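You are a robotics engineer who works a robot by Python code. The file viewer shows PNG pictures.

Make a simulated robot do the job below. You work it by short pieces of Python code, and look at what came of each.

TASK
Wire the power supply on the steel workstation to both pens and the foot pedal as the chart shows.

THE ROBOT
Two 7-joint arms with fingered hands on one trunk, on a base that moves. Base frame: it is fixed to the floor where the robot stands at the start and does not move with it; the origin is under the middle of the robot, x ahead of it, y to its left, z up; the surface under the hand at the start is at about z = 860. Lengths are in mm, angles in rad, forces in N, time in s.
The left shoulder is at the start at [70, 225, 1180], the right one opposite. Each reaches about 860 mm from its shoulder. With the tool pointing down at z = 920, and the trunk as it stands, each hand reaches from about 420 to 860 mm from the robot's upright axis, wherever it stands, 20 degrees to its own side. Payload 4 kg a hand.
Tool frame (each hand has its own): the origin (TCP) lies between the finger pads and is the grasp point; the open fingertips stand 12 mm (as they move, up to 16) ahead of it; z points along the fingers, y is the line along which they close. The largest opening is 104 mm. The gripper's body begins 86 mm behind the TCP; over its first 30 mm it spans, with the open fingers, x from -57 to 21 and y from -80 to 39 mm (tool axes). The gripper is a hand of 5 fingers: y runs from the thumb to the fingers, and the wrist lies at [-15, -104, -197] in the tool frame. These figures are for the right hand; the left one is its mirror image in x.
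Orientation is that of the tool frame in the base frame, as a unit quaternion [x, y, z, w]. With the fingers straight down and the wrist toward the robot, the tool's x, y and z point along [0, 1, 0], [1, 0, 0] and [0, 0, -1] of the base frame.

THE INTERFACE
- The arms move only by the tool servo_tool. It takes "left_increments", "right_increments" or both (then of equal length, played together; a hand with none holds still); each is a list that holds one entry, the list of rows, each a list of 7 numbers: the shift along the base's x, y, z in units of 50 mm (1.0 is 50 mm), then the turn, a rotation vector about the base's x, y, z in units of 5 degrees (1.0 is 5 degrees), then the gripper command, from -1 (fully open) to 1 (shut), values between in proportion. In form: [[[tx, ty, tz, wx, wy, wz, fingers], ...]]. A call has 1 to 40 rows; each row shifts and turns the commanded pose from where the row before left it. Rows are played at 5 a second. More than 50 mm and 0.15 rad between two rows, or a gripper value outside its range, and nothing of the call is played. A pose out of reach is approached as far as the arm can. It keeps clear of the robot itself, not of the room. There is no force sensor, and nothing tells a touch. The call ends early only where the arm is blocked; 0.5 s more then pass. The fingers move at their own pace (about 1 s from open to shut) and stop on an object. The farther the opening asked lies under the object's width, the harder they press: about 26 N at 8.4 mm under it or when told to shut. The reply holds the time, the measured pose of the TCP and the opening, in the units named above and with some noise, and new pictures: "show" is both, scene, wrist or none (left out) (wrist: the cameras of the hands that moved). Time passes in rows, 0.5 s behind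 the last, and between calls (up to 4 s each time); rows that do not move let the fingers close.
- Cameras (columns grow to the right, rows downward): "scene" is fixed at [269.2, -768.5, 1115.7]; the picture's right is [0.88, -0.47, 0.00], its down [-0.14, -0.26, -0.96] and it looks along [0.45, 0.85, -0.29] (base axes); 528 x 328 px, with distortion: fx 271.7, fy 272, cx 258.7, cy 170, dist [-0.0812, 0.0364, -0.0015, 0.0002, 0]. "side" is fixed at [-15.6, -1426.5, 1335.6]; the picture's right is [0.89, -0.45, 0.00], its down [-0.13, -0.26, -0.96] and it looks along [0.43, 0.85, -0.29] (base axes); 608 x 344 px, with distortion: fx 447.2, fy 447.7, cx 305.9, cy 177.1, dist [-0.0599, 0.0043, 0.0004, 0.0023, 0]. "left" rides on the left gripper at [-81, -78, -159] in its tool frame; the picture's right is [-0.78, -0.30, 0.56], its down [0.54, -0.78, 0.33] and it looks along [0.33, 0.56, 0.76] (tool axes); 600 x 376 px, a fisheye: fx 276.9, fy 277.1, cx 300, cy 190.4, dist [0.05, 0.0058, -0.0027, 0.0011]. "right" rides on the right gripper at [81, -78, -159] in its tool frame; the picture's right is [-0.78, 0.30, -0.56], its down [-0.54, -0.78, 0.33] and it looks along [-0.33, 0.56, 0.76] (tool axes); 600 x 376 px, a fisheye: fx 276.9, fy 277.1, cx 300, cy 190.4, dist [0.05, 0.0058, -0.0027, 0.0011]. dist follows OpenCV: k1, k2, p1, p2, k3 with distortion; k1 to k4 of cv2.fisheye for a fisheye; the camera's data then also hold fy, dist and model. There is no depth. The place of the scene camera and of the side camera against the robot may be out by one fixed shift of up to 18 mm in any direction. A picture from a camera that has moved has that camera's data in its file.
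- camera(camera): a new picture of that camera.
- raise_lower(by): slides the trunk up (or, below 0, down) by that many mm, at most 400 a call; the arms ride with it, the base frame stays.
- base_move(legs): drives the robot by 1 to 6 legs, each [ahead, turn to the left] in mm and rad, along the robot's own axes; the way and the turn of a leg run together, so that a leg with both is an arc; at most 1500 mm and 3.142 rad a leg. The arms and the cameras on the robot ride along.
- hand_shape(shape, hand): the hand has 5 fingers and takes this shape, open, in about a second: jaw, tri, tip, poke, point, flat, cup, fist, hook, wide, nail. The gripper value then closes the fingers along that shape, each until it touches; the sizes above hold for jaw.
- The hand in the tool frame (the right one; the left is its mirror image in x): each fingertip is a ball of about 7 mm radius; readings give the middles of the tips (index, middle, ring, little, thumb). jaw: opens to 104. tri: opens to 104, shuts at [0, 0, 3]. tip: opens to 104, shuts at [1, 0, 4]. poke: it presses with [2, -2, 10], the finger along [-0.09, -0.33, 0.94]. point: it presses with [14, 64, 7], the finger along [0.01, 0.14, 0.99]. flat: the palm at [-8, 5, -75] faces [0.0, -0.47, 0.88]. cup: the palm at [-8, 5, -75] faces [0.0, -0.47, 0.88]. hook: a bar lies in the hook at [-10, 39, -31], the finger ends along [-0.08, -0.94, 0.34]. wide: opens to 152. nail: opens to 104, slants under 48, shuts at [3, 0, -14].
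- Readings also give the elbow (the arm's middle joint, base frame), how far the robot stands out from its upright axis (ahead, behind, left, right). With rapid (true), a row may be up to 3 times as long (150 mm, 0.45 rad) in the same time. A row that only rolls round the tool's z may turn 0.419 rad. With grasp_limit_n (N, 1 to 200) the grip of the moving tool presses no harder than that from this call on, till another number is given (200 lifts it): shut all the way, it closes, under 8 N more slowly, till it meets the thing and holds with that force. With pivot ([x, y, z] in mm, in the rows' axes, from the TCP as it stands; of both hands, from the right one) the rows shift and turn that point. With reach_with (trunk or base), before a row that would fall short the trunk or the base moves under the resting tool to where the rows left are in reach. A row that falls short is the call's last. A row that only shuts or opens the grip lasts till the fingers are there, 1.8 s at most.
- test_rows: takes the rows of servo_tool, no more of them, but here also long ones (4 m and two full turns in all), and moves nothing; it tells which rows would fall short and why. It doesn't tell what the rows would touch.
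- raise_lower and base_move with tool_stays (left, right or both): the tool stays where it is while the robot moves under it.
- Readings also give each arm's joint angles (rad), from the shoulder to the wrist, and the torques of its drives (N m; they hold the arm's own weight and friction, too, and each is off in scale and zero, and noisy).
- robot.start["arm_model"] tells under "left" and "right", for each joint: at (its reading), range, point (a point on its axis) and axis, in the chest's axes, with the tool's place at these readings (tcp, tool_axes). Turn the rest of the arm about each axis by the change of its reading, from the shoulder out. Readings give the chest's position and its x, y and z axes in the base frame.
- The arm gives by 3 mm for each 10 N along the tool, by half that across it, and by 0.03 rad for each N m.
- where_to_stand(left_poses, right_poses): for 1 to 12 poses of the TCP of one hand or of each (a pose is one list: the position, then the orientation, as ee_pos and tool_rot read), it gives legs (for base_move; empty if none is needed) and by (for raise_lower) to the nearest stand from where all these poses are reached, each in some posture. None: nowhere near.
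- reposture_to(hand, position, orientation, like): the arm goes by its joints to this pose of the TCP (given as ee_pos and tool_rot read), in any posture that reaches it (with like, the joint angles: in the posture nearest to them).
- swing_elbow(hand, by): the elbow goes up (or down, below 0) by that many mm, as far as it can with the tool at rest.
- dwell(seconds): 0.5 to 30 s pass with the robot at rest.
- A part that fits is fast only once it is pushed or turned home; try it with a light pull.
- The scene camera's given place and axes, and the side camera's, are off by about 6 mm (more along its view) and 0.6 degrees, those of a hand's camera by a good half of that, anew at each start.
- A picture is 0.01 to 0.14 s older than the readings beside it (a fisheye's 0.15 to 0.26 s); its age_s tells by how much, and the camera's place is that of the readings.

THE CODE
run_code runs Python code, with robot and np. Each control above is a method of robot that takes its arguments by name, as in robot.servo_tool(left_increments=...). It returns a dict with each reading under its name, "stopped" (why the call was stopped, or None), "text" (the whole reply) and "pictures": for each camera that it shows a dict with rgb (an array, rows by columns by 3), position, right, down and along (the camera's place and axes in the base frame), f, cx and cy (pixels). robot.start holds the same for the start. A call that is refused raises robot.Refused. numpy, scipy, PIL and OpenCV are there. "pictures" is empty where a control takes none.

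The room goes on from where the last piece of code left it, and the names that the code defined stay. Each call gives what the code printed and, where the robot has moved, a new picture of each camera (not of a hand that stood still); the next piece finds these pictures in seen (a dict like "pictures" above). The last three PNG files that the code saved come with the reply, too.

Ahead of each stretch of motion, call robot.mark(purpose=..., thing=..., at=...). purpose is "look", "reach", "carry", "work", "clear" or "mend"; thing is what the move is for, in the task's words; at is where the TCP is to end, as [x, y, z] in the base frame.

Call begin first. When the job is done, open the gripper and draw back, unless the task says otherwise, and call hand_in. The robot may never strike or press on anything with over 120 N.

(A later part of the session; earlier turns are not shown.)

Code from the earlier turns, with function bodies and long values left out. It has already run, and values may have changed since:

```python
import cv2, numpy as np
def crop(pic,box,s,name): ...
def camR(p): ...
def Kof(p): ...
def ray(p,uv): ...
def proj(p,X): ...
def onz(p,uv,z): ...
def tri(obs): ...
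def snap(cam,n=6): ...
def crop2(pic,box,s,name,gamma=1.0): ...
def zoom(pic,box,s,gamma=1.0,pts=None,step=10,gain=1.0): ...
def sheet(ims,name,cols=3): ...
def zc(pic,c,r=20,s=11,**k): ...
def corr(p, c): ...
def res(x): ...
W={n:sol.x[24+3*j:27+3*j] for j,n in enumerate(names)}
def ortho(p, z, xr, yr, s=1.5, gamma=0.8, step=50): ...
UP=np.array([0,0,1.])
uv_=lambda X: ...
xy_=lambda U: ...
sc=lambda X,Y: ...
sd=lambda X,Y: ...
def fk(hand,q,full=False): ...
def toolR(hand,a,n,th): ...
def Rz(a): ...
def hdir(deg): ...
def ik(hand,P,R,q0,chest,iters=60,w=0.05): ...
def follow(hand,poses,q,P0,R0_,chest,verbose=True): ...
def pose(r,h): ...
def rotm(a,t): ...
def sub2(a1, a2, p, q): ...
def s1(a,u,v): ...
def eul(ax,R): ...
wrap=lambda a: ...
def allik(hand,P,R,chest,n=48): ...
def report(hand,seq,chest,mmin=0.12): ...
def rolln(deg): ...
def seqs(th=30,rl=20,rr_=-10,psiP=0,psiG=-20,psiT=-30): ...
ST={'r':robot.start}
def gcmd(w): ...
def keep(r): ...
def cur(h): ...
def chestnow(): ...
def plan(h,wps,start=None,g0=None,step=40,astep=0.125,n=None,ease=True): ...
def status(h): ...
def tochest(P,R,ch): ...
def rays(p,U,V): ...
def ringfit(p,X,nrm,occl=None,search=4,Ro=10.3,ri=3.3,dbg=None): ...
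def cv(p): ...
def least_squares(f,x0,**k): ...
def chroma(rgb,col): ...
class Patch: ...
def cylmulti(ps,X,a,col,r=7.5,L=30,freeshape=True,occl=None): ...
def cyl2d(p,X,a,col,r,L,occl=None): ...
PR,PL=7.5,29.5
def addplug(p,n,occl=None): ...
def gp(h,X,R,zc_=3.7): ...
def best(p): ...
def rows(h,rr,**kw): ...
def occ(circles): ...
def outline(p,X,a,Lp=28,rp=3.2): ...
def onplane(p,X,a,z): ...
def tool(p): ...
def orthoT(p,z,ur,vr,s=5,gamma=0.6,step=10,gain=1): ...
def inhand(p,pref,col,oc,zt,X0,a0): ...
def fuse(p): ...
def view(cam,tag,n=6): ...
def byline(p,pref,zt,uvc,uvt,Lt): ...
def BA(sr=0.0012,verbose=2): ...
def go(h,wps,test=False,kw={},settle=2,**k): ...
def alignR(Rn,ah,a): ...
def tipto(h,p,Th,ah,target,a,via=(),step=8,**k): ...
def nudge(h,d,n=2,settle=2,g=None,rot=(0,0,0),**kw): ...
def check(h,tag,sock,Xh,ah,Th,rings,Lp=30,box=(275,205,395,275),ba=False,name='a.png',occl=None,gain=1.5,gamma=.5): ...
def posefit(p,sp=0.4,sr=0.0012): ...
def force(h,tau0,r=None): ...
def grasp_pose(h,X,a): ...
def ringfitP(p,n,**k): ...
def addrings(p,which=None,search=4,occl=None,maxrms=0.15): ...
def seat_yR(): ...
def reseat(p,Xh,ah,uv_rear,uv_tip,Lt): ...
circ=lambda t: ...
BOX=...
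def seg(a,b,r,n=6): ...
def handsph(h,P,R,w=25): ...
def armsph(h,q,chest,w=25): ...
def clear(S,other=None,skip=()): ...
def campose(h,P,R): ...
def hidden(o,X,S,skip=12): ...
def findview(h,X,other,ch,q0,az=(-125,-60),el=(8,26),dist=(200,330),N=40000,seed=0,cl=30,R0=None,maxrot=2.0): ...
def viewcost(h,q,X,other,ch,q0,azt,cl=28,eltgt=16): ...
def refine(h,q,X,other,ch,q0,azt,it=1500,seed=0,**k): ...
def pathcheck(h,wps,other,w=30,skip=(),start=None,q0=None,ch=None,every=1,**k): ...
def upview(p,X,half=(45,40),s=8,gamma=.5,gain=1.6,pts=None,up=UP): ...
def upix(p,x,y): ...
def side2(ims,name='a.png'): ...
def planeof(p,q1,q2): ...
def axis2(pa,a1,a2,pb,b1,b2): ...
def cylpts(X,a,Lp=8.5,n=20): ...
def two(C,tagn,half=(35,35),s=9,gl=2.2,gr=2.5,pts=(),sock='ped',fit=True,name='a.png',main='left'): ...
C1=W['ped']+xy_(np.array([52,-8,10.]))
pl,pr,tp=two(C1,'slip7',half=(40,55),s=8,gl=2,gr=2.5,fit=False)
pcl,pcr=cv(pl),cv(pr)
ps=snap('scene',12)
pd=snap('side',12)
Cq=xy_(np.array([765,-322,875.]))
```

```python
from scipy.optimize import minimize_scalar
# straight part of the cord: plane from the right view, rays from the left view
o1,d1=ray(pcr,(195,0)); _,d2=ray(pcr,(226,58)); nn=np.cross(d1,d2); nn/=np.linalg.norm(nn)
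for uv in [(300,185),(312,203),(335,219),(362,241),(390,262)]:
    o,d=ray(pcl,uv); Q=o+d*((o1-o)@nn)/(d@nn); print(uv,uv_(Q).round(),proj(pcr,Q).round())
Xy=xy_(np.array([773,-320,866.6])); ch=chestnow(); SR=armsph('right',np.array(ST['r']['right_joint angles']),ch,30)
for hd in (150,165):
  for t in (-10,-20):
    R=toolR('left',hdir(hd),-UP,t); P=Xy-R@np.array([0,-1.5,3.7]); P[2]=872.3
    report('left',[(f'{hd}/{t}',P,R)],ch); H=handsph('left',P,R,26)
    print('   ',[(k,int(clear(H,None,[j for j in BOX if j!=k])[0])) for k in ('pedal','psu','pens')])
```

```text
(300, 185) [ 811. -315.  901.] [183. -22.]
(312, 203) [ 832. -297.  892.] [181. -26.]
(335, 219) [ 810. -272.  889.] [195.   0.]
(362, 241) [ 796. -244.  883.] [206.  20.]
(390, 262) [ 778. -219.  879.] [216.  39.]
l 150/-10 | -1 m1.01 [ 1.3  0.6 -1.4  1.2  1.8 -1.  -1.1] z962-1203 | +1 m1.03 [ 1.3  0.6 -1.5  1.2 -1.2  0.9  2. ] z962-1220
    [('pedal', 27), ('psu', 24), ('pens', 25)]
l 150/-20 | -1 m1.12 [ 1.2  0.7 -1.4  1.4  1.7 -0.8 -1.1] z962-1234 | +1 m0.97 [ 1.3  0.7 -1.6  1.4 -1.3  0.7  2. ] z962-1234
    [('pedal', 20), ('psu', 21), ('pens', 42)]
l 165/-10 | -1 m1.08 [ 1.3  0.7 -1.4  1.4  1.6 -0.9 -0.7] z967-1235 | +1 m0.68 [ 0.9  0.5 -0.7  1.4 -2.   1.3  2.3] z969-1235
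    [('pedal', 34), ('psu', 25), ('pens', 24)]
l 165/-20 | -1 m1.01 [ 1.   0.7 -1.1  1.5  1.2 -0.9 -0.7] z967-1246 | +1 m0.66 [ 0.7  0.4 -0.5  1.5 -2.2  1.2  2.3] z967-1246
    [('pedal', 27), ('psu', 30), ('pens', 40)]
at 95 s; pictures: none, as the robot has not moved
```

```python
def near(h,P,R,q0,ch,other=None,n=72,wj=None,w=26,skip=('table',)):
    o=[x for x in allik(h,P,R,ch,n) if np.sign(x[1][5])==np.sign(q0[5]) and abs(x[1][6]-q0[6])<2.6 and abs(x[1][4]-q0[4])<2.6 and x[2][2]>960]
    if not o: return None
    b=max(o,key=lambda x:min(x[0],.4)-.05*np.linalg.norm(x[1]-q0)); return b[0],b[1],clear(armsph(h,b[1],ch,w),other,skip)
qL=np.array(ST['r']['left_joint angles']); qR=np.array(ST['r']['right_joint angles'])
for hd in (150,165,180,195,210,240):
  for t in (-35,-20,-10,0):
    R=toolR('left',hdir(hd),-UP,t); P=Xy-R@np.array([0,-1.5,3.7]); P[2]=872.3; b=near('left',P,R,qL,ch,SR)
    print('L',hd,t,None if b is None else (round(b[0],2),b[1].round(1),int(b[2][0]),b[2][1]))
for hd in (120,135,150):
  for t in (-10,0,10,20):
    R=toolR('right',hdir(hd),-UP,t); P=Xy-R@np.array([0,-1.5,3.7]); P[2]=872.3; b=near('right',P,R,qR,ch,None)
    print('R',hd,t,None if b is None else (round(b[0],2),b[1].round(1),int(b[2][0]),b[2][1]))
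for hd in (-30,-45,-60):
  for t in (0,10,20,35):
    R=toolR('left',hdir(hd),-UP,t); P=Xy-R@np.array([0,-1.5,3.7]); P[2]=872.3; b=near('left',P,R,qL,ch,SR)
    print('L rev',hd,t,None if b is None else (round(b[0],2),b[1].round(1),int(b[2][0]),b[2][1]))
```

```text
L 150 -35 None
L 150 -20 None
L 150 -10 None
L 150 0 None
L 165 -35 (np.float64(0.26), array([ 1.7,  0.7, -2.2,  1.7, -2.5,  0.3, -2.7]), 14, 'pedal')
L 165 -20 None
L 165 -10 None
L 165 0 None
L 180 -35 (np.float64(0.27), array([ 1.5,  0.7, -1.9,  1.7, -2.6,  0.7, -2.7]), 9, 'pedal')
L 180 -20 (np.float64(0.22), array([ 1.8,  0.6, -2.3,  1.6, -2. ,  0.4, -2.8]), 21, 'pedal')
L 180 -10 None
L 180 0 None
L 195 -35 (np.float64(0.27), array([ 1.8,  0.5, -2.3,  1.7, -2.6,  0.8, -2.1]), 2, 'pedal')
L 195 -20 (np.float64(0.47), array([ 1.7,  0.6, -2.1,  1.6, -2.3,  0.7, -2.5]), 14, 'pedal')
L 195 -10 (np.float64(0.34), array([ 1.7,  0.6, -2.2,  1.5, -1.9,  0.5, -2.7]), 13, 'pens')
L 195 0 None
L 210 -35 (np.float64(0.37), array([ 1.7,  0.4, -2.2,  1.6, -2.5,  1.1, -2.1]), -5, 'arm')
L 210 -20 (np.float64(0.47), array([ 1.7,  0.5, -2.1,  1.6, -2.3,  0.9, -2.2]), 8, 'pedal')
L 210 -10 (np.float64(0.48), array([ 1.7,  0.6, -2.1,  1.6, -2.2,  0.7, -2.3]), 10, 'pens')
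L 210 0 (np.float64(0.54), array([ 1.6,  0.7, -2. ,  1.5, -1.9,  0.6, -2.5]), 4, 'pens')
L 240 -35 (np.float64(0.43), array([ 1.6,  0.2, -2.1,  1.3, -2.2,  1.4, -1.9]), 7, 'pedal')
L 240 -20 (np.float64(0.53), array([ 1.6,  0.4, -2. ,  1.5, -2.2,  1.3, -1.8]), 6, 'pedal')
L 240 -10 (np.float64(0.59), array([ 1.6,  0.5, -2. ,  1.5, -2.3,  1.1, -1.8]), 9, 'pedal')
L 240 0 (np.float64(0.58), array([ 1.6,  0.6, -2. ,  1.6, -2.2,  1. , -1.7]), 12, 'pedal')
R 120 -10 None
R 120 0 None
R 120 10 None
R 120 20 None
R 135 -10 None
R 135 0 None
R 135 10 None
R 135 20 None
R 150 -10 None
R 150 0 None
R 150 10 None
R 150 20 None
L rev -30 0 (np.float64(0.37), array([ 1.6,  0. , -2.2,  0.9, -1.5,  1.6, -0.7]), 23, 'pedal')
L rev -30 10 (np.float64(0.4), array([ 1.6,  0.1, -2.2,  1.1, -1.7,  1.6, -0.4]), 13, 'pedal')
L rev -30 20 (np.float64(0.43), array([ 1.6,  0.2, -2.1,  1.3, -1.9,  1.6, -0.2]), 4, 'pedal')
L rev -30 35 (np.float64(0.41), array([ 1.6,  0.2, -2.2,  1.4, -2.1,  1.6,  0.1]), -12, 'pedal')
L rev -45 0 (np.float64(0.41), array([ 1.6,  0.1, -2.1,  1.1, -1.8,  1.6, -0.8]), 22, 'holder')
L rev -45 10 (np.float64(0.41), array([ 1.6,  0.3, -2. ,  1.3, -2. ,  1.6, -0.6]), 14, 'pedal')
L rev -45 20 (np.float64(0.41), array([ 1.5,  0.3, -1.9,  1.4, -2.2,  1.6, -0.4]), 4, 'pedal')
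L rev -45 35 (np.float64(0.43), array([ 1.5,  0.4, -2. ,  1.6, -2.4,  1.6, -0.1]), -10, 'pedal')
L rev -60 0 (np.float64(0.45), array([ 1.6,  0.3, -2. ,  1.2, -2. ,  1.6, -0.9]), 18, 'holder')
L rev -60 10 (np.float64(0.45), array([ 1.5,  0.4, -1.8,  1.4, -2.2,  1.6, -0.8]), 15, 'psu')
L rev -60 20 (np.float64(0.48), array([ 1.4,  0.5, -1.8,  1.6, -2.4,  1.5, -0.7]), 8, 'pedal')
L rev -60 35 (np.float64(0.38), array([ 1.7,  0.4, -2.2,  1.7, -2.5,  1.3, -0.2]), -2, 'pedal')
at 95 s; pictures: none, as the robot has not moved
```

```python
Rh=toolR('left',hdir(183),-UP,-22); Pg=Xy-Rh@np.array([0,-1.5,3.7]); Pg[2]=872.3
Ph=Pg+np.array([0,0,52.])+xy_(np.array([-4,0,0.]))
wps=[(Ph,Rh,gcmd(30))]
pathcheck('left',wps,SR,skip=('table',)); go('left',wps,test=True)
```

```text
[(0, 29, 'psu', 0.31), (1, 31, 'psu', 0.3), (2, 34, 'psu', 0.29), (3, 35, 'pedal', 0.29), (4, 35, 'pedal', 0.29), (5, 35, 'pedal', 0.3), (6, 35, 'pedal', 0.29)]
9 every row is in reach
left fingertips at the last pose, as now bent (base frame): [[835.0, -105.0, 922.0], [818.0, -86.0, 973.0], [828.0, -79.0, 986.0], [835.0, -75.0, 997.0], [822.0, -67.0, 923.0]]
at 95 s; pictures: scene, side
```

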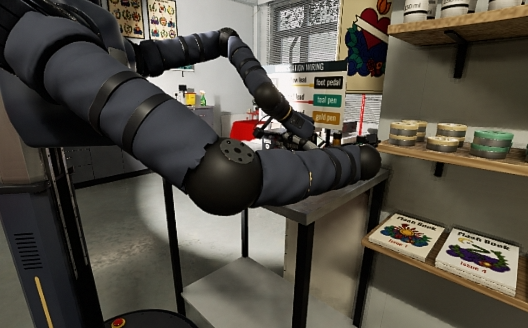

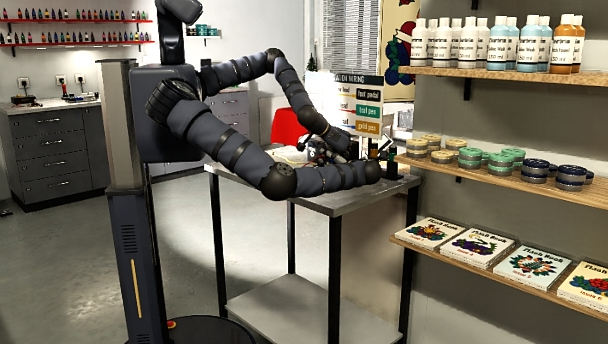

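```python
robot.mark(purpose='mend',thing='pick up the yellow plug that slid down behind the pedal',at=[float(x) for x in Pg])
go('left',wps,settle=3)
pl=view('left','hov_yR2',12); addrings(pl,['ped'],maxrms=.2); posefit(pl)
c=proj(cv(pl),Xy); print(c)
zoom(pl,(c[0]-70,c[1]-55,c[0]+70,c[1]+55),9,.55,gain=1.3,pts=outline(cv(pl),Xy,hdir(150),8.5)).save('a.png')
```

```text
left uv [ 768.23 -324.54  925.9 ] w 28.2 q [ 1.82  0.64 -2.15  1.68 -2.05  0.56 -2.78] elb [ 677.   59. 1242.] chest z 1183.0 t 97.4
  miss [ 0.54 -2.97  1.6 ] [ 0.18 -0.16  0.21]
left hov_yR2 ped [423.68 287.78] [-0.78  1.13] rms 0.132 
dv [-0.51 -0.35 -0.28] [-0.01 -0.01  0.03] cost 1.6
[359.5  247.31]
at 97 s; pictures: scene, left, side, a.png
```

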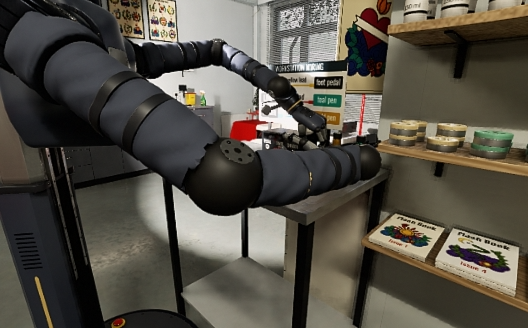

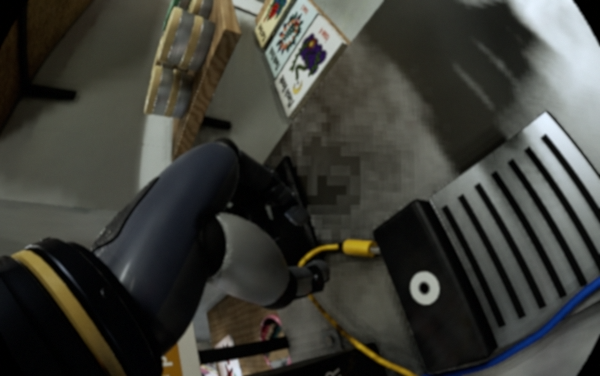

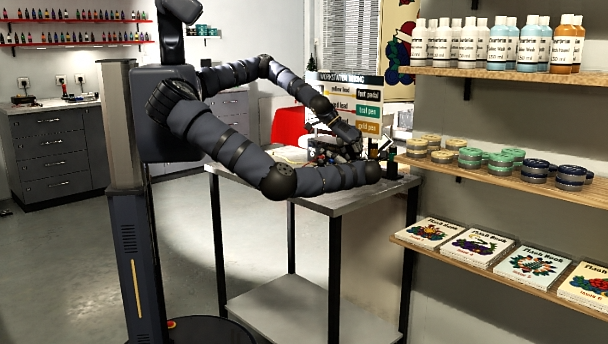

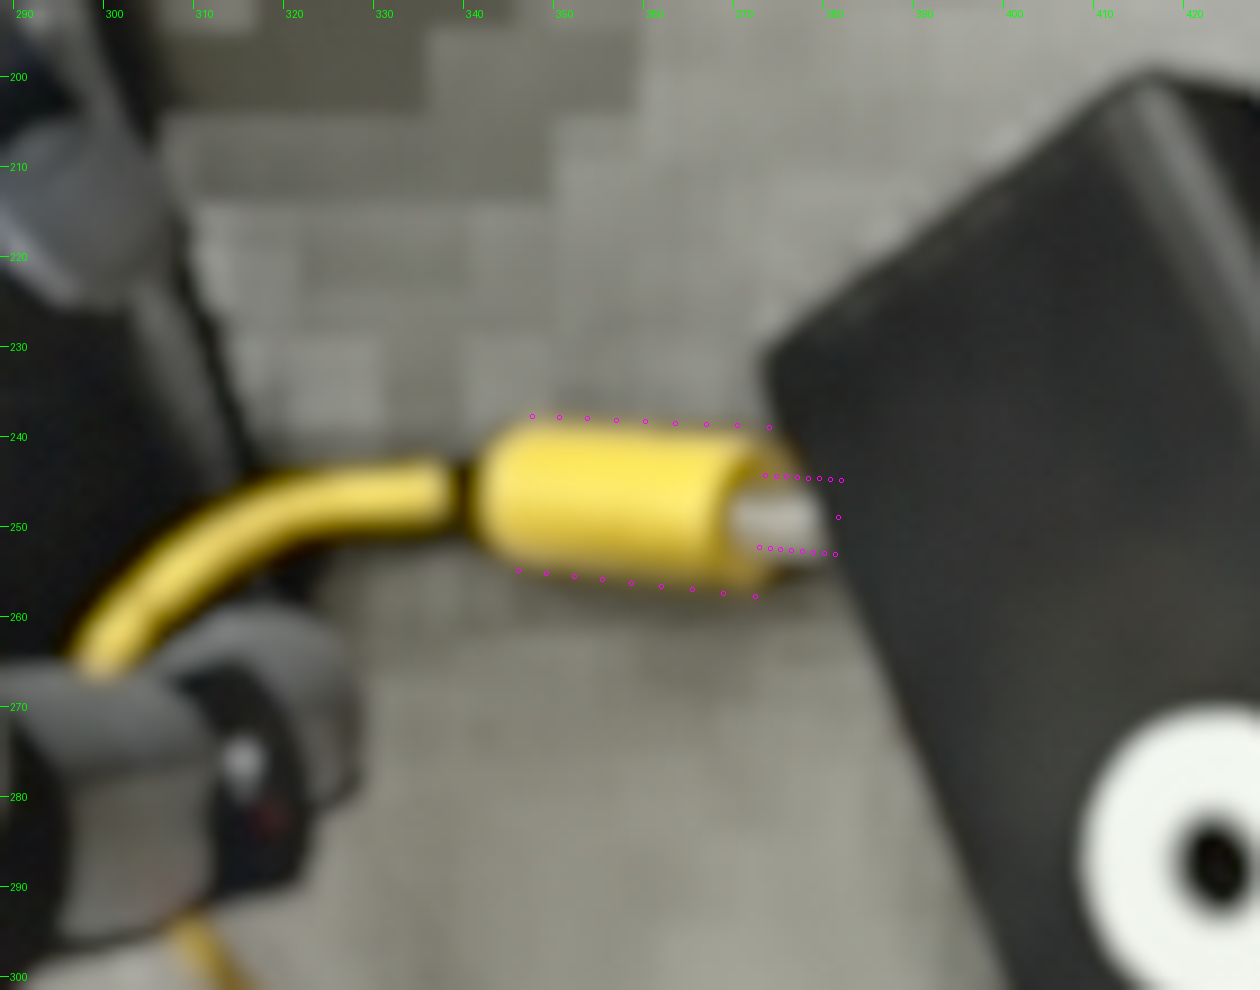

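```python
uv_c,e,(Xy,ay,_,_)=cyl2d(pl,Xy,hdir(150),'y',PR,PL); Xy=onz(cv(pl),uv_c,866.6); print(uv_(Xy),uv_(ay),e)
Rg=toolR('left',hdir(178),-UP,-24); Pg=Xy-Rg@np.array([-0.5,-0.8,4.0]); Pg[2]=873.8
print(near('left',Pg,Rg,np.array(ST['r']['left_joint angles']),chestnow(),SR))
wps=[(Pg+[0,0,16],Rg,gcmd(30),22),(Pg,Rg,gcmd(30),8)]
go('left',wps,start=tool(pl),test=True)
go('left',wps,start=tool(pl),settle=3)
pl=view('left','at_yR2',8); Pt,Rt=tool(pl); tp=[Pt+Rt@t for t in pl['tips'][[0,4]]]; print([uv_(t) for t in tp])
zoom(pl,(260,195,370,290),11,.55,gain=1.4,pts=list(outline(cv(pl),Xy,hdir(150),8.5))+list(proj(cv(pl),tp))).save('a.png')
```

```text
[ 772.2  -318.32  866.6 ] [-0.86  0.51  0.  ] 0.04484977897209685
(np.float64(0.26223297036028903), array([ 1.8 ,  0.59, -2.3 ,  1.63, -2.23,  0.38, -2.66]), (np.float64(19.183490179830216), 'pedal'))
8 every row is in reach
left fingertips at the last pose, as now bent (base frame): [[837.0, -101.0, 870.0], [819.0, -80.0, 920.0], [829.0, -73.0, 934.0], [836.0, -70.0, 945.0], [825.0, -58.0, 871.0]]
left uv [ 772.23 -317.92  872.8 ] w 28.2 q [ 1.71  0.64 -2.16  1.63 -2.16  0.45 -2.82] elb [ 681.   60. 1211.] chest z 1183.0 t 99.3
  miss [ 1.22  1.16 -1.  ] [ 0.13  0.36 -0.32]
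[array([ 773.17, -340.26,  870.28]), array([ 774.55, -294.89,  870.97])]
at 99 s; pictures: scene, left, side, a.png
```

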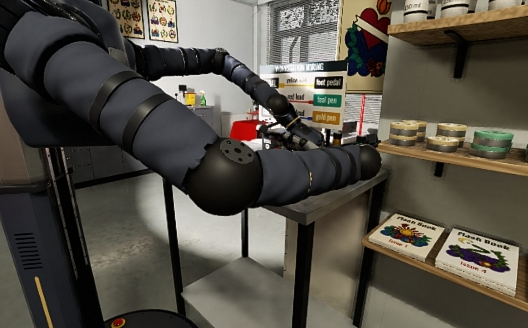

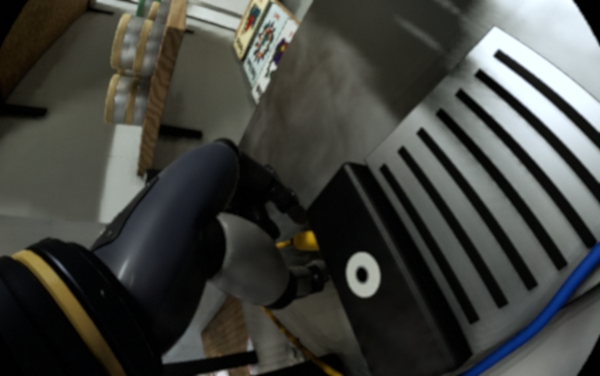

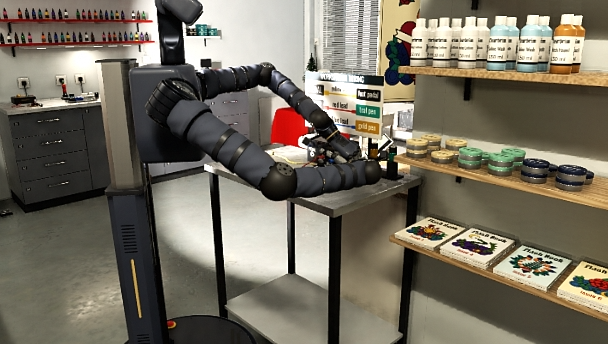

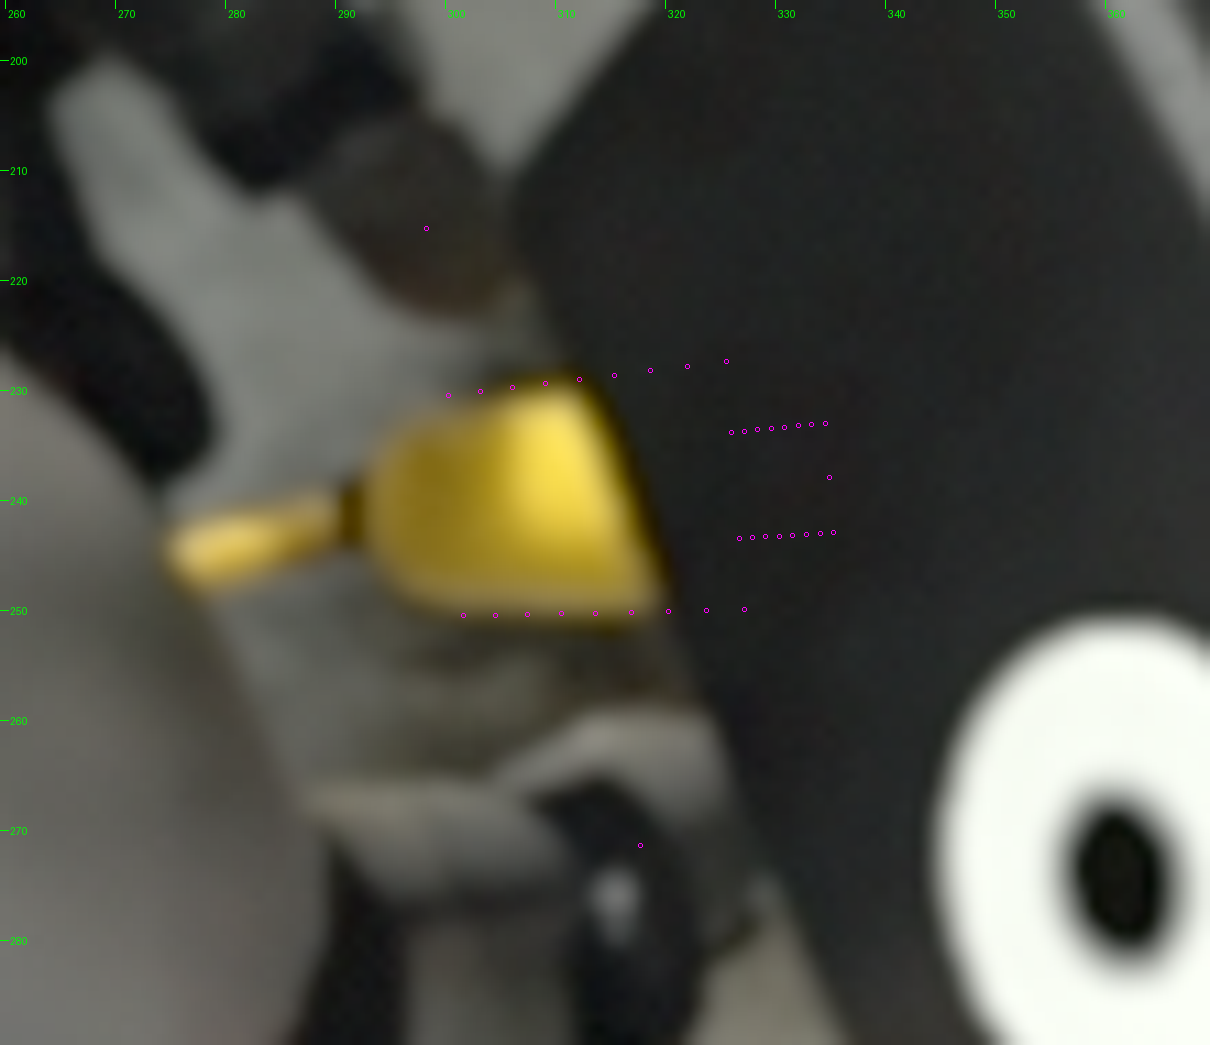

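```python
rows('left',[[0]*6+[1]]*2,grasp_limit_n=7)
pl=view('left','hold_yR2',8); Pt,Rt=tool(pl); print(pl['tips'][[0,4]],np.linalg.norm(pl['tips'][0]-pl['tips'][4]))
zoom(pl,(260,195,370,290),11,.55,gain=1.4,pts=list(outline(cv(pl),Xy,hdir(150),8.5))).save('a.png')
```

```text
left uv [ 772.13 -317.89  873.1 ] w 10.2 q [ 1.71  0.64 -2.16  1.63 -2.16  0.45 -2.82] elb [ 681.   60. 1211.] chest z 1183.0 t 101.0
[[ -1.2  11.    3.7]
 [ -0.3 -11.9   2.2]] 22.96671504590937
at 101 s; pictures: scene, left, side, a.png
```

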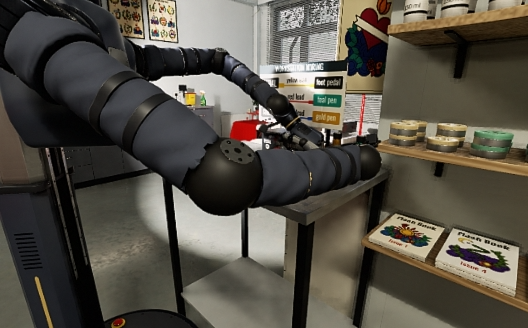

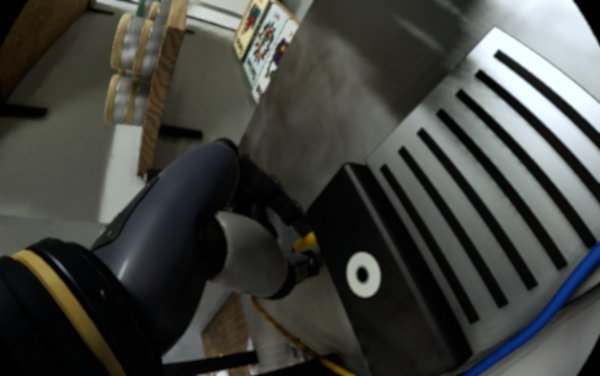

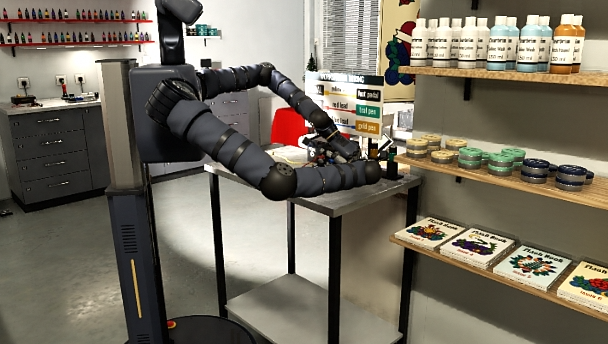

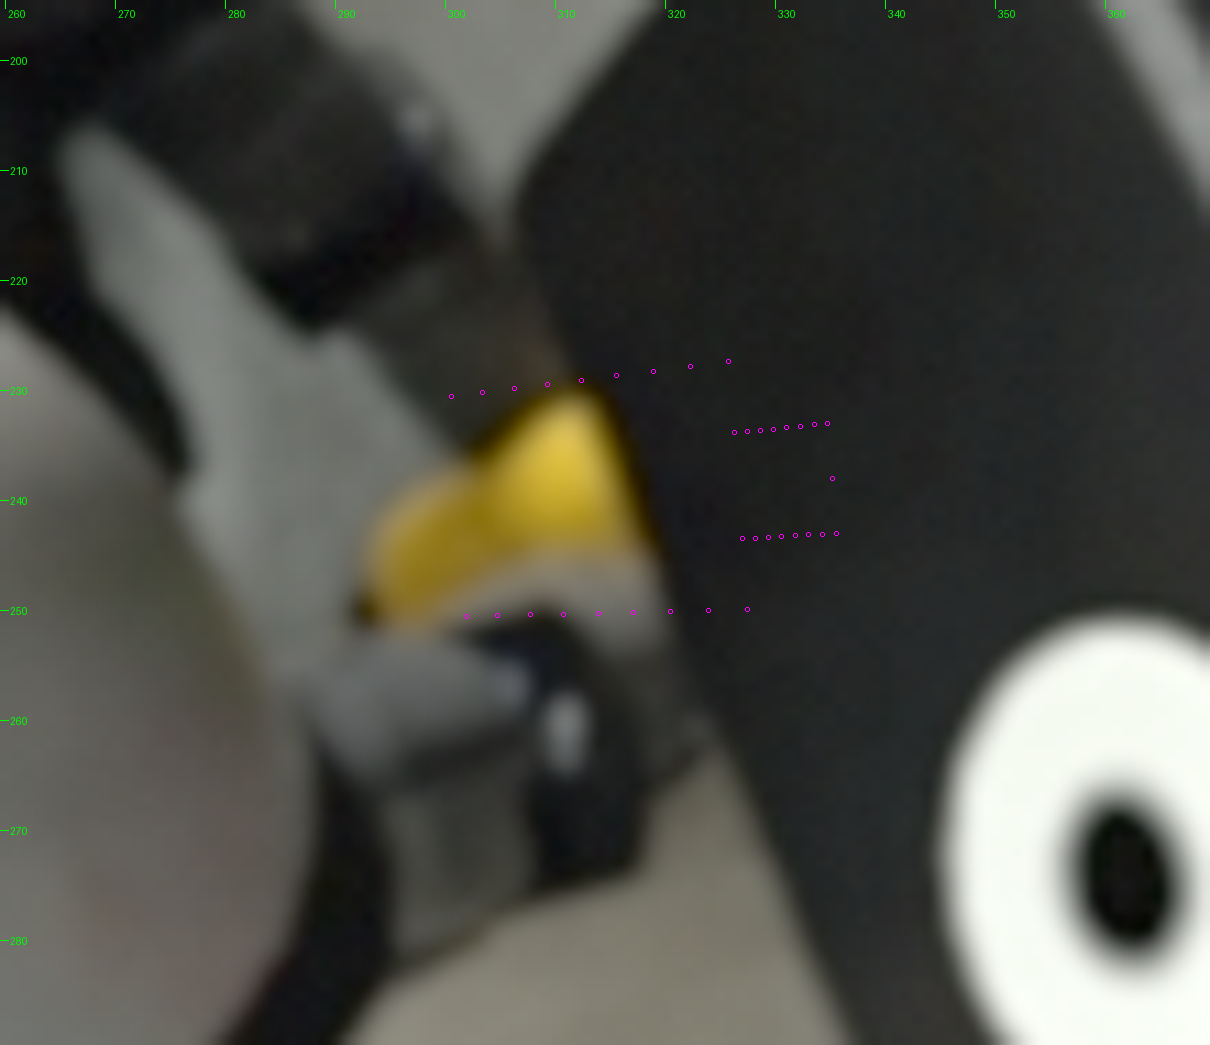

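```python
qL=np.array(ST['r']['left_joint angles']); ch=chestnow(); SR=armsph('right',np.array(ST['r']['right_joint angles']),ch,30)
for uvp in [(765,-380),(765,-400),(765,-420),(750,-400),(740,-385)]:
  for hd in (250,260,270):
    s=''
    for t in (0,35):
        R=toolR('left',hdir(hd),-UP,t); P=xy_(np.array([*uvp,866.6]))-R@np.array([0,-1.5,3.7]); P[2]=872.3; b=near('left',P,R,qL,ch,SR)
        s+=f' | t{t} '+('None' if b is None else f'm{b[0]:.2f} {b[1].round(1)} {int(b[2][0])} {b[2][1]}')
    print(uvp,hd,s)
```

```text
(765, -380) 250  | t0 m0.56 [ 1.6  0.3 -2.   1.4 -2.2  1.1 -1.6] 16 pens | t35 m0.41 [ 1.3  0.7 -1.6  1.5 -2.4  0.6 -1.4] 11 pens
(765, -380) 260  | t0 m0.58 [ 1.6  0.3 -2.   1.3 -2.1  1.2 -1.4] 23 pens | t35 m0.26 [ 1.4  0.6 -1.9  1.6 -2.6  0.8 -1. ] 19 holder
(765, -380) 270  | t0 m0.52 [ 1.6  0.2 -2.1  1.3 -2.   1.2 -1.3] 24 holder | t35 m0.25 [ 1.7  0.5 -2.2  1.6 -2.6  0.8 -0.5] 16 pedal
(765, -400) 250  | t0 m0.59 [ 1.6  0.3 -2.   1.3 -2.1  1.1 -1.6] 16 pens | t35 m0.43 [ 1.3  0.6 -1.6  1.5 -2.4  0.7 -1.4] 5 pens
(765, -400) 260  | t0 m0.61 [ 1.6  0.2 -2.   1.2 -2.1  1.2 -1.5] 23 pens | t35 m0.28 [ 1.5  0.6 -1.9  1.5 -2.6  0.7 -0.9] 18 pens
(765, -400) 270  | t0 m0.55 [ 1.6  0.2 -2.   1.2 -2.   1.3 -1.3] 24 holder | t35 m0.29 [ 1.7  0.4 -2.2  1.6 -2.6  0.8 -0.5] 16 pedal
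(765, -420) 250  | t0 m0.62 [ 1.6  0.2 -1.9  1.2 -2.1  1.1 -1.6] 16 pens | t35 m0.44 [ 1.3  0.6 -1.6  1.4 -2.4  0.7 -1.4] 5 pens
(765, -420) 260  | t0 m0.55 [ 1.6  0.2 -2.   1.1 -2.1  1.1 -1.5] 23 pens | t35 m0.31 [ 1.5  0.5 -2.   1.5 -2.5  0.7 -0.8] 17 pens
(765, -420) 270  | t0 m0.50 [ 1.6  0.1 -2.   1.1 -2.   1.3 -1.4] 9 shelf | t35 m0.33 [ 1.6  0.4 -2.2  1.5 -2.5  0.8 -0.5] 19 pedal
(750, -400) 250  | t0 m0.57 [ 1.6  0.3 -2.   1.3 -2.1  1.1 -1.5] 31 pens | t35 m0.38 [ 1.3  0.6 -1.6  1.5 -2.5  0.7 -1.3] 20 pens
(750, -400) 260  | t0 m0.59 [ 1.6  0.2 -2.   1.3 -2.1  1.2 -1.4] 38 pens | t35 m0.25 [ 1.5  0.6 -2.   1.6 -2.6  0.8 -0.8] 16 pedal
(750, -400) 270  | t0 m0.53 [ 1.6  0.2 -2.   1.2 -2.   1.3 -1.3] 34 shelf | t35 m0.28 [ 1.7  0.4 -2.2  1.6 -2.6  0.8 -0.5] 11 pedal
(740, -385) 250  | t0 m0.63 [ 1.6  0.3 -1.9  1.4 -2.2  1.1 -1.5] 41 pedal | t35 m0.34 [ 1.2  0.7 -1.5  1.6 -2.5  0.7 -1.4] 20 pedal
(740, -385) 260  | t0 m0.56 [ 1.6  0.3 -2.   1.4 -2.1  1.2 -1.4] 38 pedal | t35 m0.21 [ 1.4  0.6 -1.9  1.7 -2.6  0.8 -0.9] 10 pedal
(740, -385) 270  | t0 m0.58 [ 1.6  0.2 -2.   1.3 -2.1  1.3 -1.3] 37 pedal | t35 m0.24 [ 1.7  0.4 -2.3  1.7 -2.6  0.9 -0.4] -1 pedal
at 101 s; pictures: none, as the robot has not moved
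```

```python
Pt,Rt=tool(pl)
Xd=xy_(np.array([760,-405,866.6]))
R1=toolR('left',hdir(225),-UP,-18); R2=toolR('left',hdir(265),-UP,0)
P2=Xd-R2@np.array([0,-1.5,3.7]); P2[2]=874.5
wps=[(Pt+[0,0,12],Rt,1,10),(xy_(np.array([757,-365,892.])),R1,1,25),(P2+[0,0,10],R2,1,25),(P2,R2,1,6)]
pathcheck('left',wps,SR,skip=('table',),w=12); go('left',wps,start=(Pt,Rt),test=True)
```

```text
[(0, 22, 'pedal', 0.2), (1, 25, 'pedal', 0.24), (2, 21, 'pedal', 0.37), (3, 17, 'pedal', 0.45), (4, 14, 'pedal', 0.46), (5, 16, 'pedal', 0.47), (6, 21, 'pedal', 0.49), (7, 22, 'arm', 0.5), (8, 29, 'arm', 0.52), (9, 30, 'pens', 0.53), (10, 28, 'pens', 0.55), (11, 28, 'pens', 0.56), (12, 28, 'pens', 0.57), (13, 29, 'pens', 0.59), (14, 30, 'pens', 0.6), (15, 31, 'pens', 0.59), (16, 31, 'pens', 0.59), (17, 31, 'pens', 0.59)]
20 every row is in reach
left fingertips at the last pose, as now bent (base frame): [[855.0, -166.0, 869.0], [841.0, -160.0, 926.0], [833.0, -144.0, 935.0], [831.0, -133.0, 941.0], [834.0, -169.0, 871.0]]
at 101 s; pictures: scene, side
```

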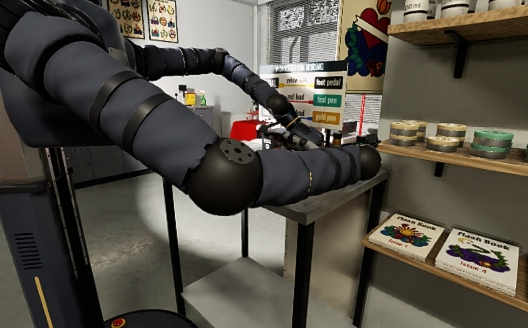

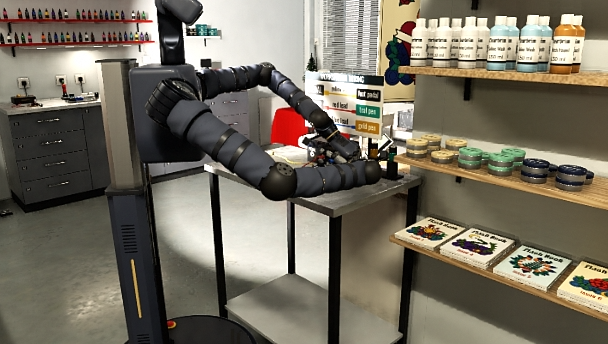

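```python
R1=toolR('left',hdir(225),-UP,-13)
wps=[(Pt+[0,0,14],Rt,1,10),(xy_(np.array([760,-368,898.])),R1,1,25),(P2+[0,0,11],R2,1,25),(P2,R2,1,6)]
pathcheck('left',wps,SR,skip=('table',),w=12,every=2)
robot.mark(purpose='mend',thing='set the yellow plug on free table to take it with the leaning grip',at=[float(x) for x in P2])
go('left',wps,start=(Pt,Rt),settle=3)
pl=view('left','down_yR2',8); Pt,Rt=tool(pl); print(pl['tips'][[0,4]],np.linalg.norm(pl['tips'][0]-pl['tips'][4]))
zoom(pl,(260,195,370,290),11,.55,gain=1.2,pts=list(outline(cv(pl),Xd,hdir(265),8.5))).save('a.png')
```

```text
[(0, 22, 'pedal', 0.2), (2, 23, 'pedal', 0.31), (4, 18, 'pedal', 0.46), (6, 24, 'pedal', 0.48), (8, 25, 'pens', 0.51), (10, 23, 'pens', 0.54), (12, 25, 'pens', 0.57), (14, 30, 'pens', 0.6), (16, 31, 'pens', 0.59)]
left uv [ 760.06 -405.46  876.3 ] w 10.9 q [ 1.51  0.21 -1.83  1.19 -2.2   1.32 -1.44] elb [ 647.  -83. 1154.] chest z 1181.7 t 105.4
  miss [-1.44 -0.33  1.8 ] [-0.16 -0.38  0.03]
[[ -2.5   8.7   2.8]
 [  0.4 -10.9   2.3]] 19.819687182193366
at 105 s; pictures: scene, left, side, a.png
```

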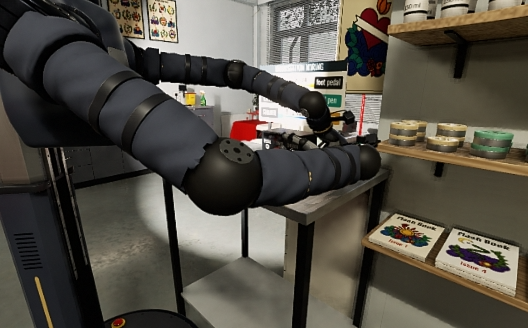

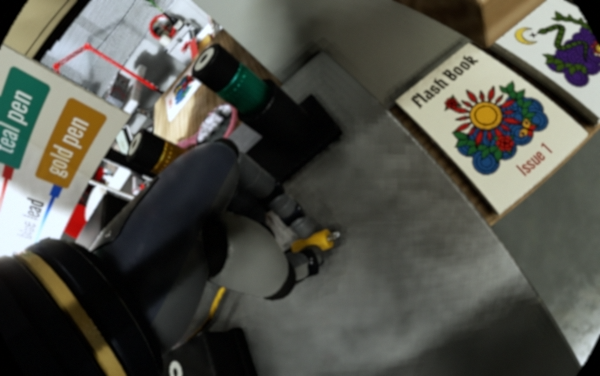

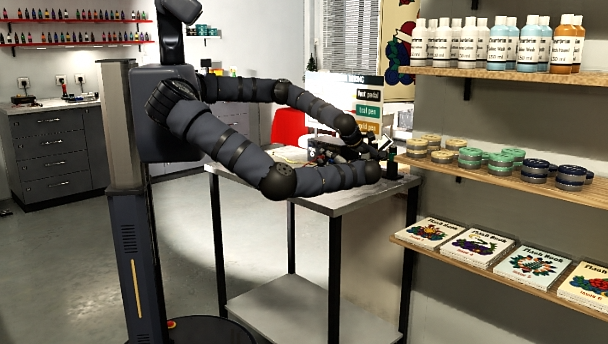

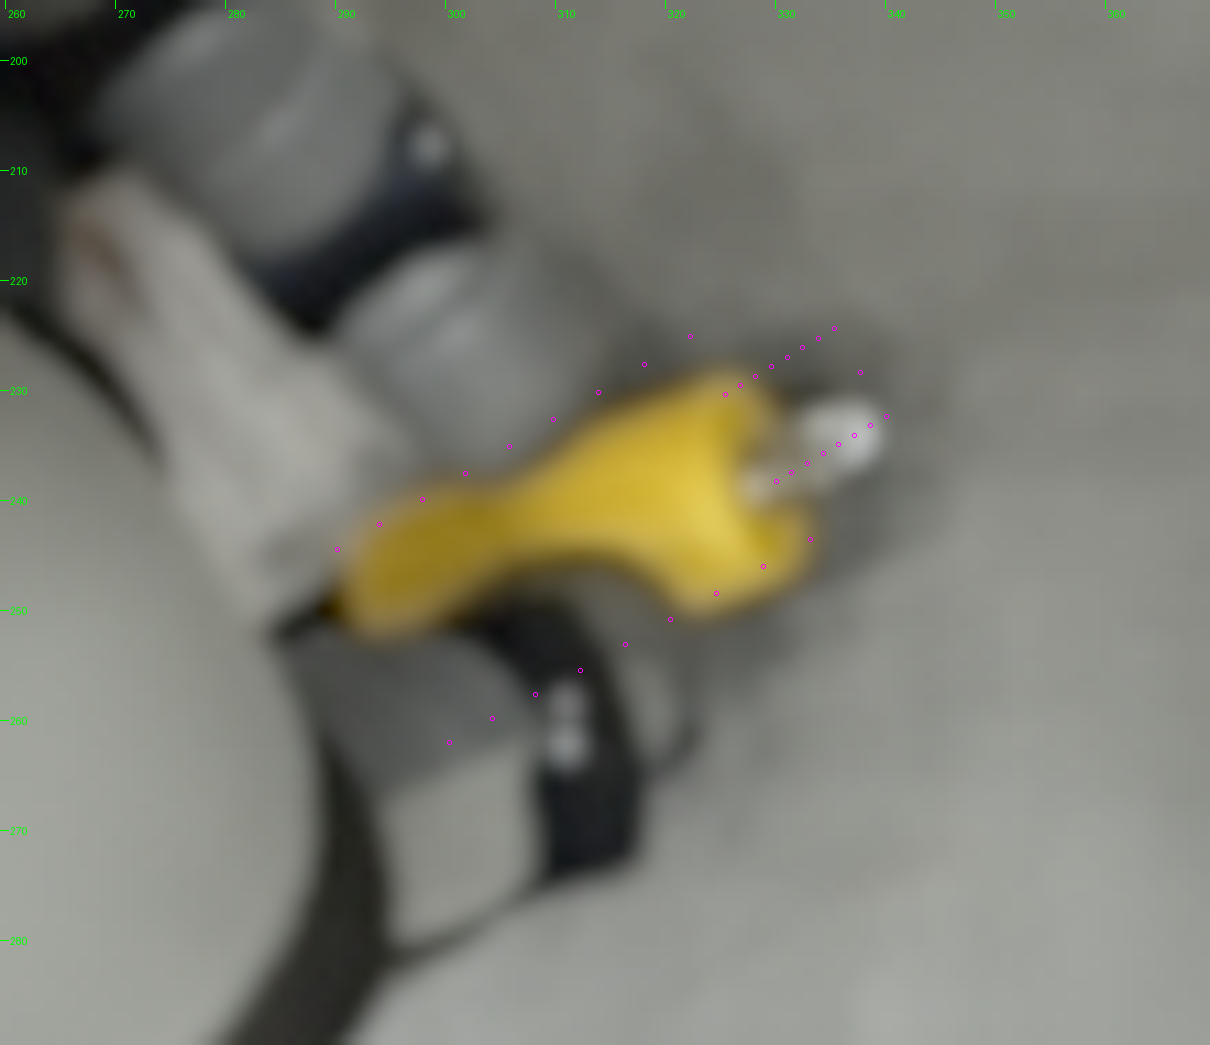

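```python
R3=toolR('left',hdir(265),-UP,35); Xn=Pt+Rt@np.array([-0.5,-0.8,4]); Xn[2]=866.6
P3=Xn-R3@np.array([0,-1.5,3.7]); P3[2]=877
Ra=toolR('left',hdir(265),-UP,7); Pa=Xn-Ra@np.array([-0.5,-0.8,4]); Pa[2]=874
Rb=toolR('left',hdir(265),-UP,14); Pb=Xn-Rb@np.array([-0.5,-0.8,4]); Pb[2]=874.5
wps=[(Pa,Ra,1),(Pb,Rb,gcmd(26)),(P3,R3,gcmd(28))]
pathcheck('left',wps,SR,skip=('table',),w=28)
go('left',wps,start=(Pt,Rt),settle=3,astep=0.1)
pl=view('left','pre_yR3',8); Pt,Rt=tool(pl); print(pl['tips'][[0,4]])
zoom(pl,(260,195,370,290),11,.55,gain=1.2,pts=list(outline(cv(pl),Xn,hdir(265),8.5))).save('a.png')
```

```text
[(0, 30, 'holder', 0.62), (1, 30, 'holder', 0.59), (2, 30, 'holder', 0.54), (3, 30, 'holder', 0.47), (4, 30, 'pens', 0.38), (5, 24, 'pedal', 0.3), (6, 21, 'pedal', 0.26)]
left uv [ 760.4 -404.   874.7] w 27.2 q [ 1.37  0.55 -1.75  1.54 -2.62  0.89 -0.94] elb [ 676.   26. 1120.] chest z 1182.9 t 107.7
  miss [-0.52  0.49 -2.3 ] [ 0.14  0.25 -0.24]
[[ -0.4  22.8   3.8]
 [  0.1 -21.6   3.2]]
at 108 s; pictures: scene, left, side, a.png
```

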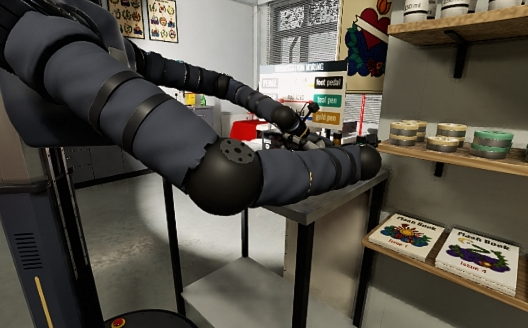

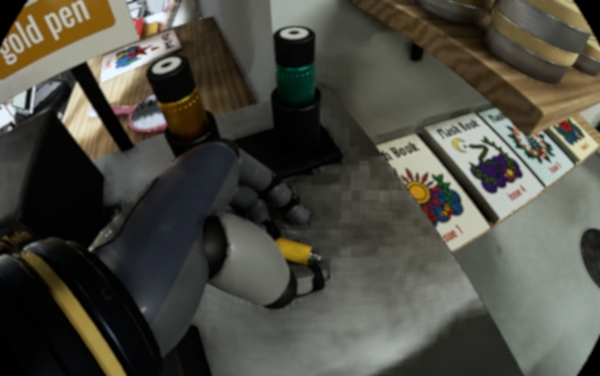

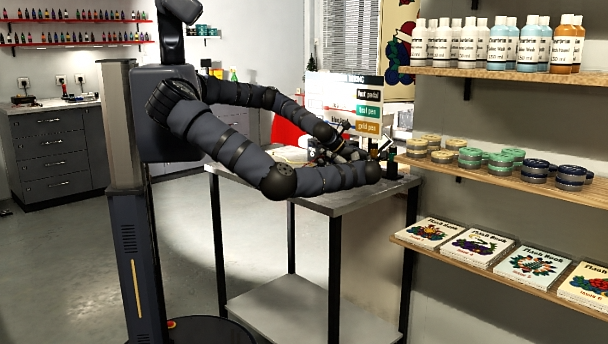

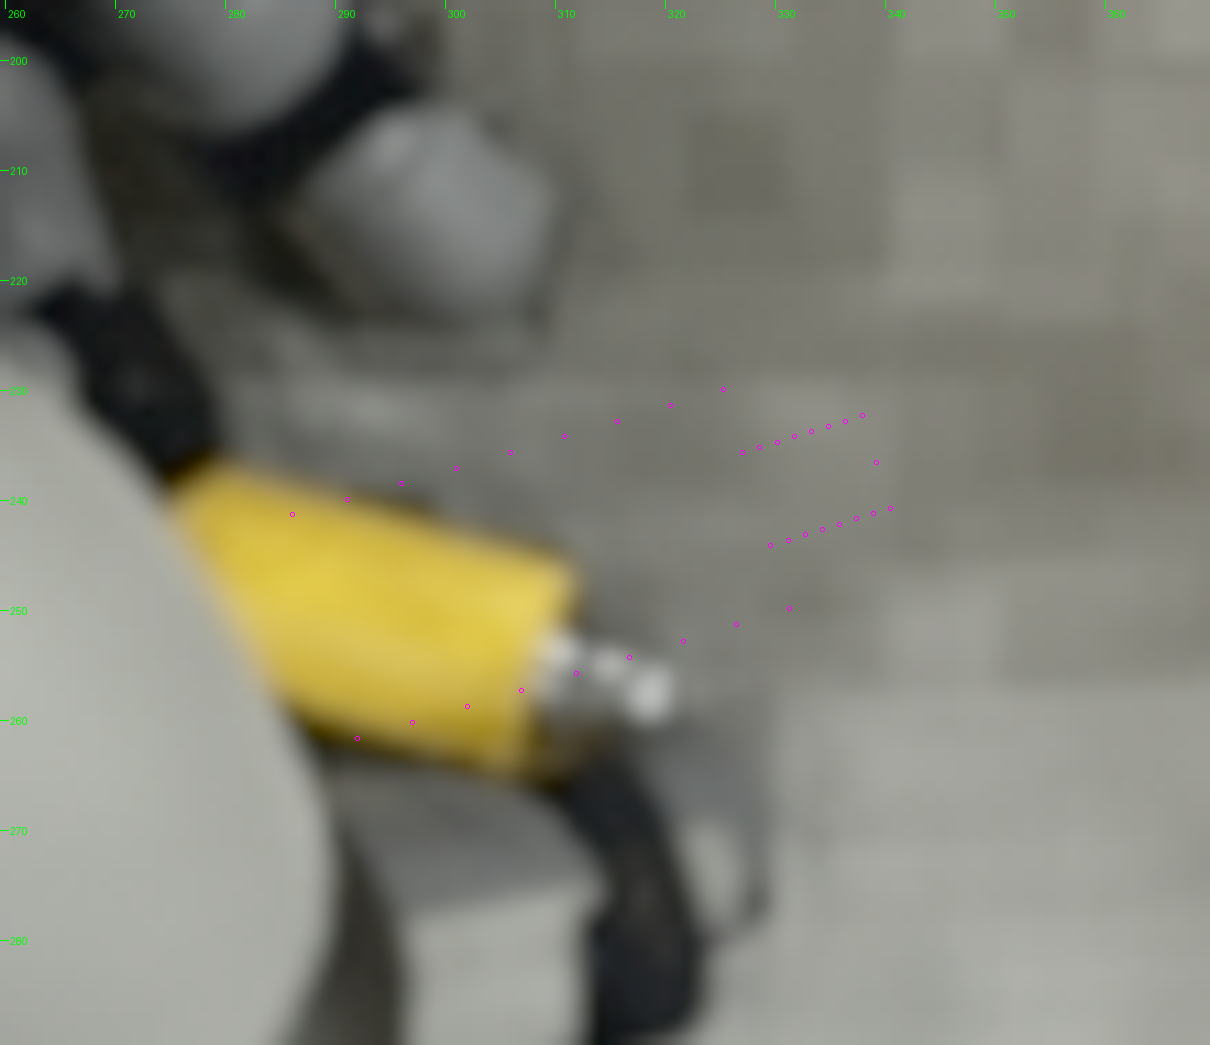

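```python
pc=cv(pl)
Qf=onz(pc,(309,255.3),866.6); Qt=onz(pc,(320.8,258.2),866.6)
e1=onz(pc,(280,237),866.6); e2=onz(pc,(311,245.5),866.6); e3=onz(pc,(290,261),866.6); e4=onz(pc,(307,265),866.6)
ay=(e2-e1)/np.linalg.norm(e2-e1)+(e4-e3)/np.linalg.norm(e4-e3); ay/=np.linalg.norm(ay); Xy=Qf-ay*14.75
hd=np.degrees(np.arctan2(*uv_(ay)[1::-1]))%360; print(uv_(Xy),uv_(Qt),hd)
tp=[Pt+Rt@t for t in pl['tips'][[0,4]]]; print([uv_(t) for t in tp],[(np.linalg.norm(np.cross(t-Xy,ay)).round(1),((t-Xy)@ay).round(1)) for t in tp])
qL=np.array(ST['r']['left_joint angles'])
for h_ in (240,250,258):
    P,R=grasp_pose('left',Xy,hdir(h_)); H=handsph('left',P,R,28)
    print(h_,near('left',P,R,qL,chestnow(),SR),[(k,int(clear(H,None,[j for j in BOX if j!=k])[0])) for k in ('pedal','psu','pens','holder')])
```

```text
[ 761.5  -392.02  866.6 ] [ 747.21 -410.37  866.6 ] 232.07635765170158
[array([ 783.19, -408.34,  871.59]), array([ 739.04, -403.57,  872.01])] [(np.float64(27.6), np.float64(-0.5)), (np.float64(11.9), np.float64(22.9))]
240 (np.float64(0.46847093452942135), array([ 1.58,  0.58, -2.1 ,  1.43, -2.22,  0.29, -1.39]), (np.float64(-1.6940865590486283), 'pens')) [('pedal', 32), ('psu', 17), ('pens', -1), ('holder', 15)]
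250 (np.float64(0.40108391408728616), array([ 1.41,  0.63, -1.82,  1.51, -2.46,  0.58, -1.23]), (np.float64(10.168616230053736), 'pens')) [('pedal', 31), ('psu', 29), ('pens', 10), ('holder', 16)]
258 (np.float64(0.28187591473163787), array([ 1.42,  0.6 , -1.84,  1.55, -2.58,  0.72, -1.  ]), (np.float64(19.460840412771546), 'holder')) [('pedal', 25), ('psu', 42), ('pens', 21), ('holder', 19)]
at 108 s; pictures: none, as the robot has not moved
```

```python
Pg,Rg=grasp_pose('left',Xy,hdir(255)); Pg[2]=872.4
robot.mark(purpose='mend',thing='take the yellow plug with the leaning grip',at=[float(x) for x in Pg])
go('left',[(Pg,Rg,gcmd(28),6)],start=(Pt,Rt),settle=3)
pl=view('left','at_yR3',8); Pt,Rt=tool(pl); tp=[Pt+Rt@t for t in pl['tips'][[0,4]]]; print(uv_(Pt),[uv_(t) for t in tp])
zoom(pl,(260,195,370,290),11,.55,gain=1.2,pts=list(outline(cv(pl),Xy,ay,8.5))).save('a.png')
```

```text
left uv [ 763.14 -390.51  873.  ] w 27.2 q [ 1.39  0.62 -1.79  1.54 -2.53  0.68 -1.12] elb [ 674.   52. 1128.] chest z 1182.9 t 109.2
  miss [-0.37 -0.15  0.6 ] [ 0.14  0.12 -0.33]
[ 763.24 -390.21  873.12] [array([ 783.31, -397.91,  869.07]), array([ 741.93, -386.22,  870.51])]
at 109 s; pictures: scene, left, side, a.png
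```

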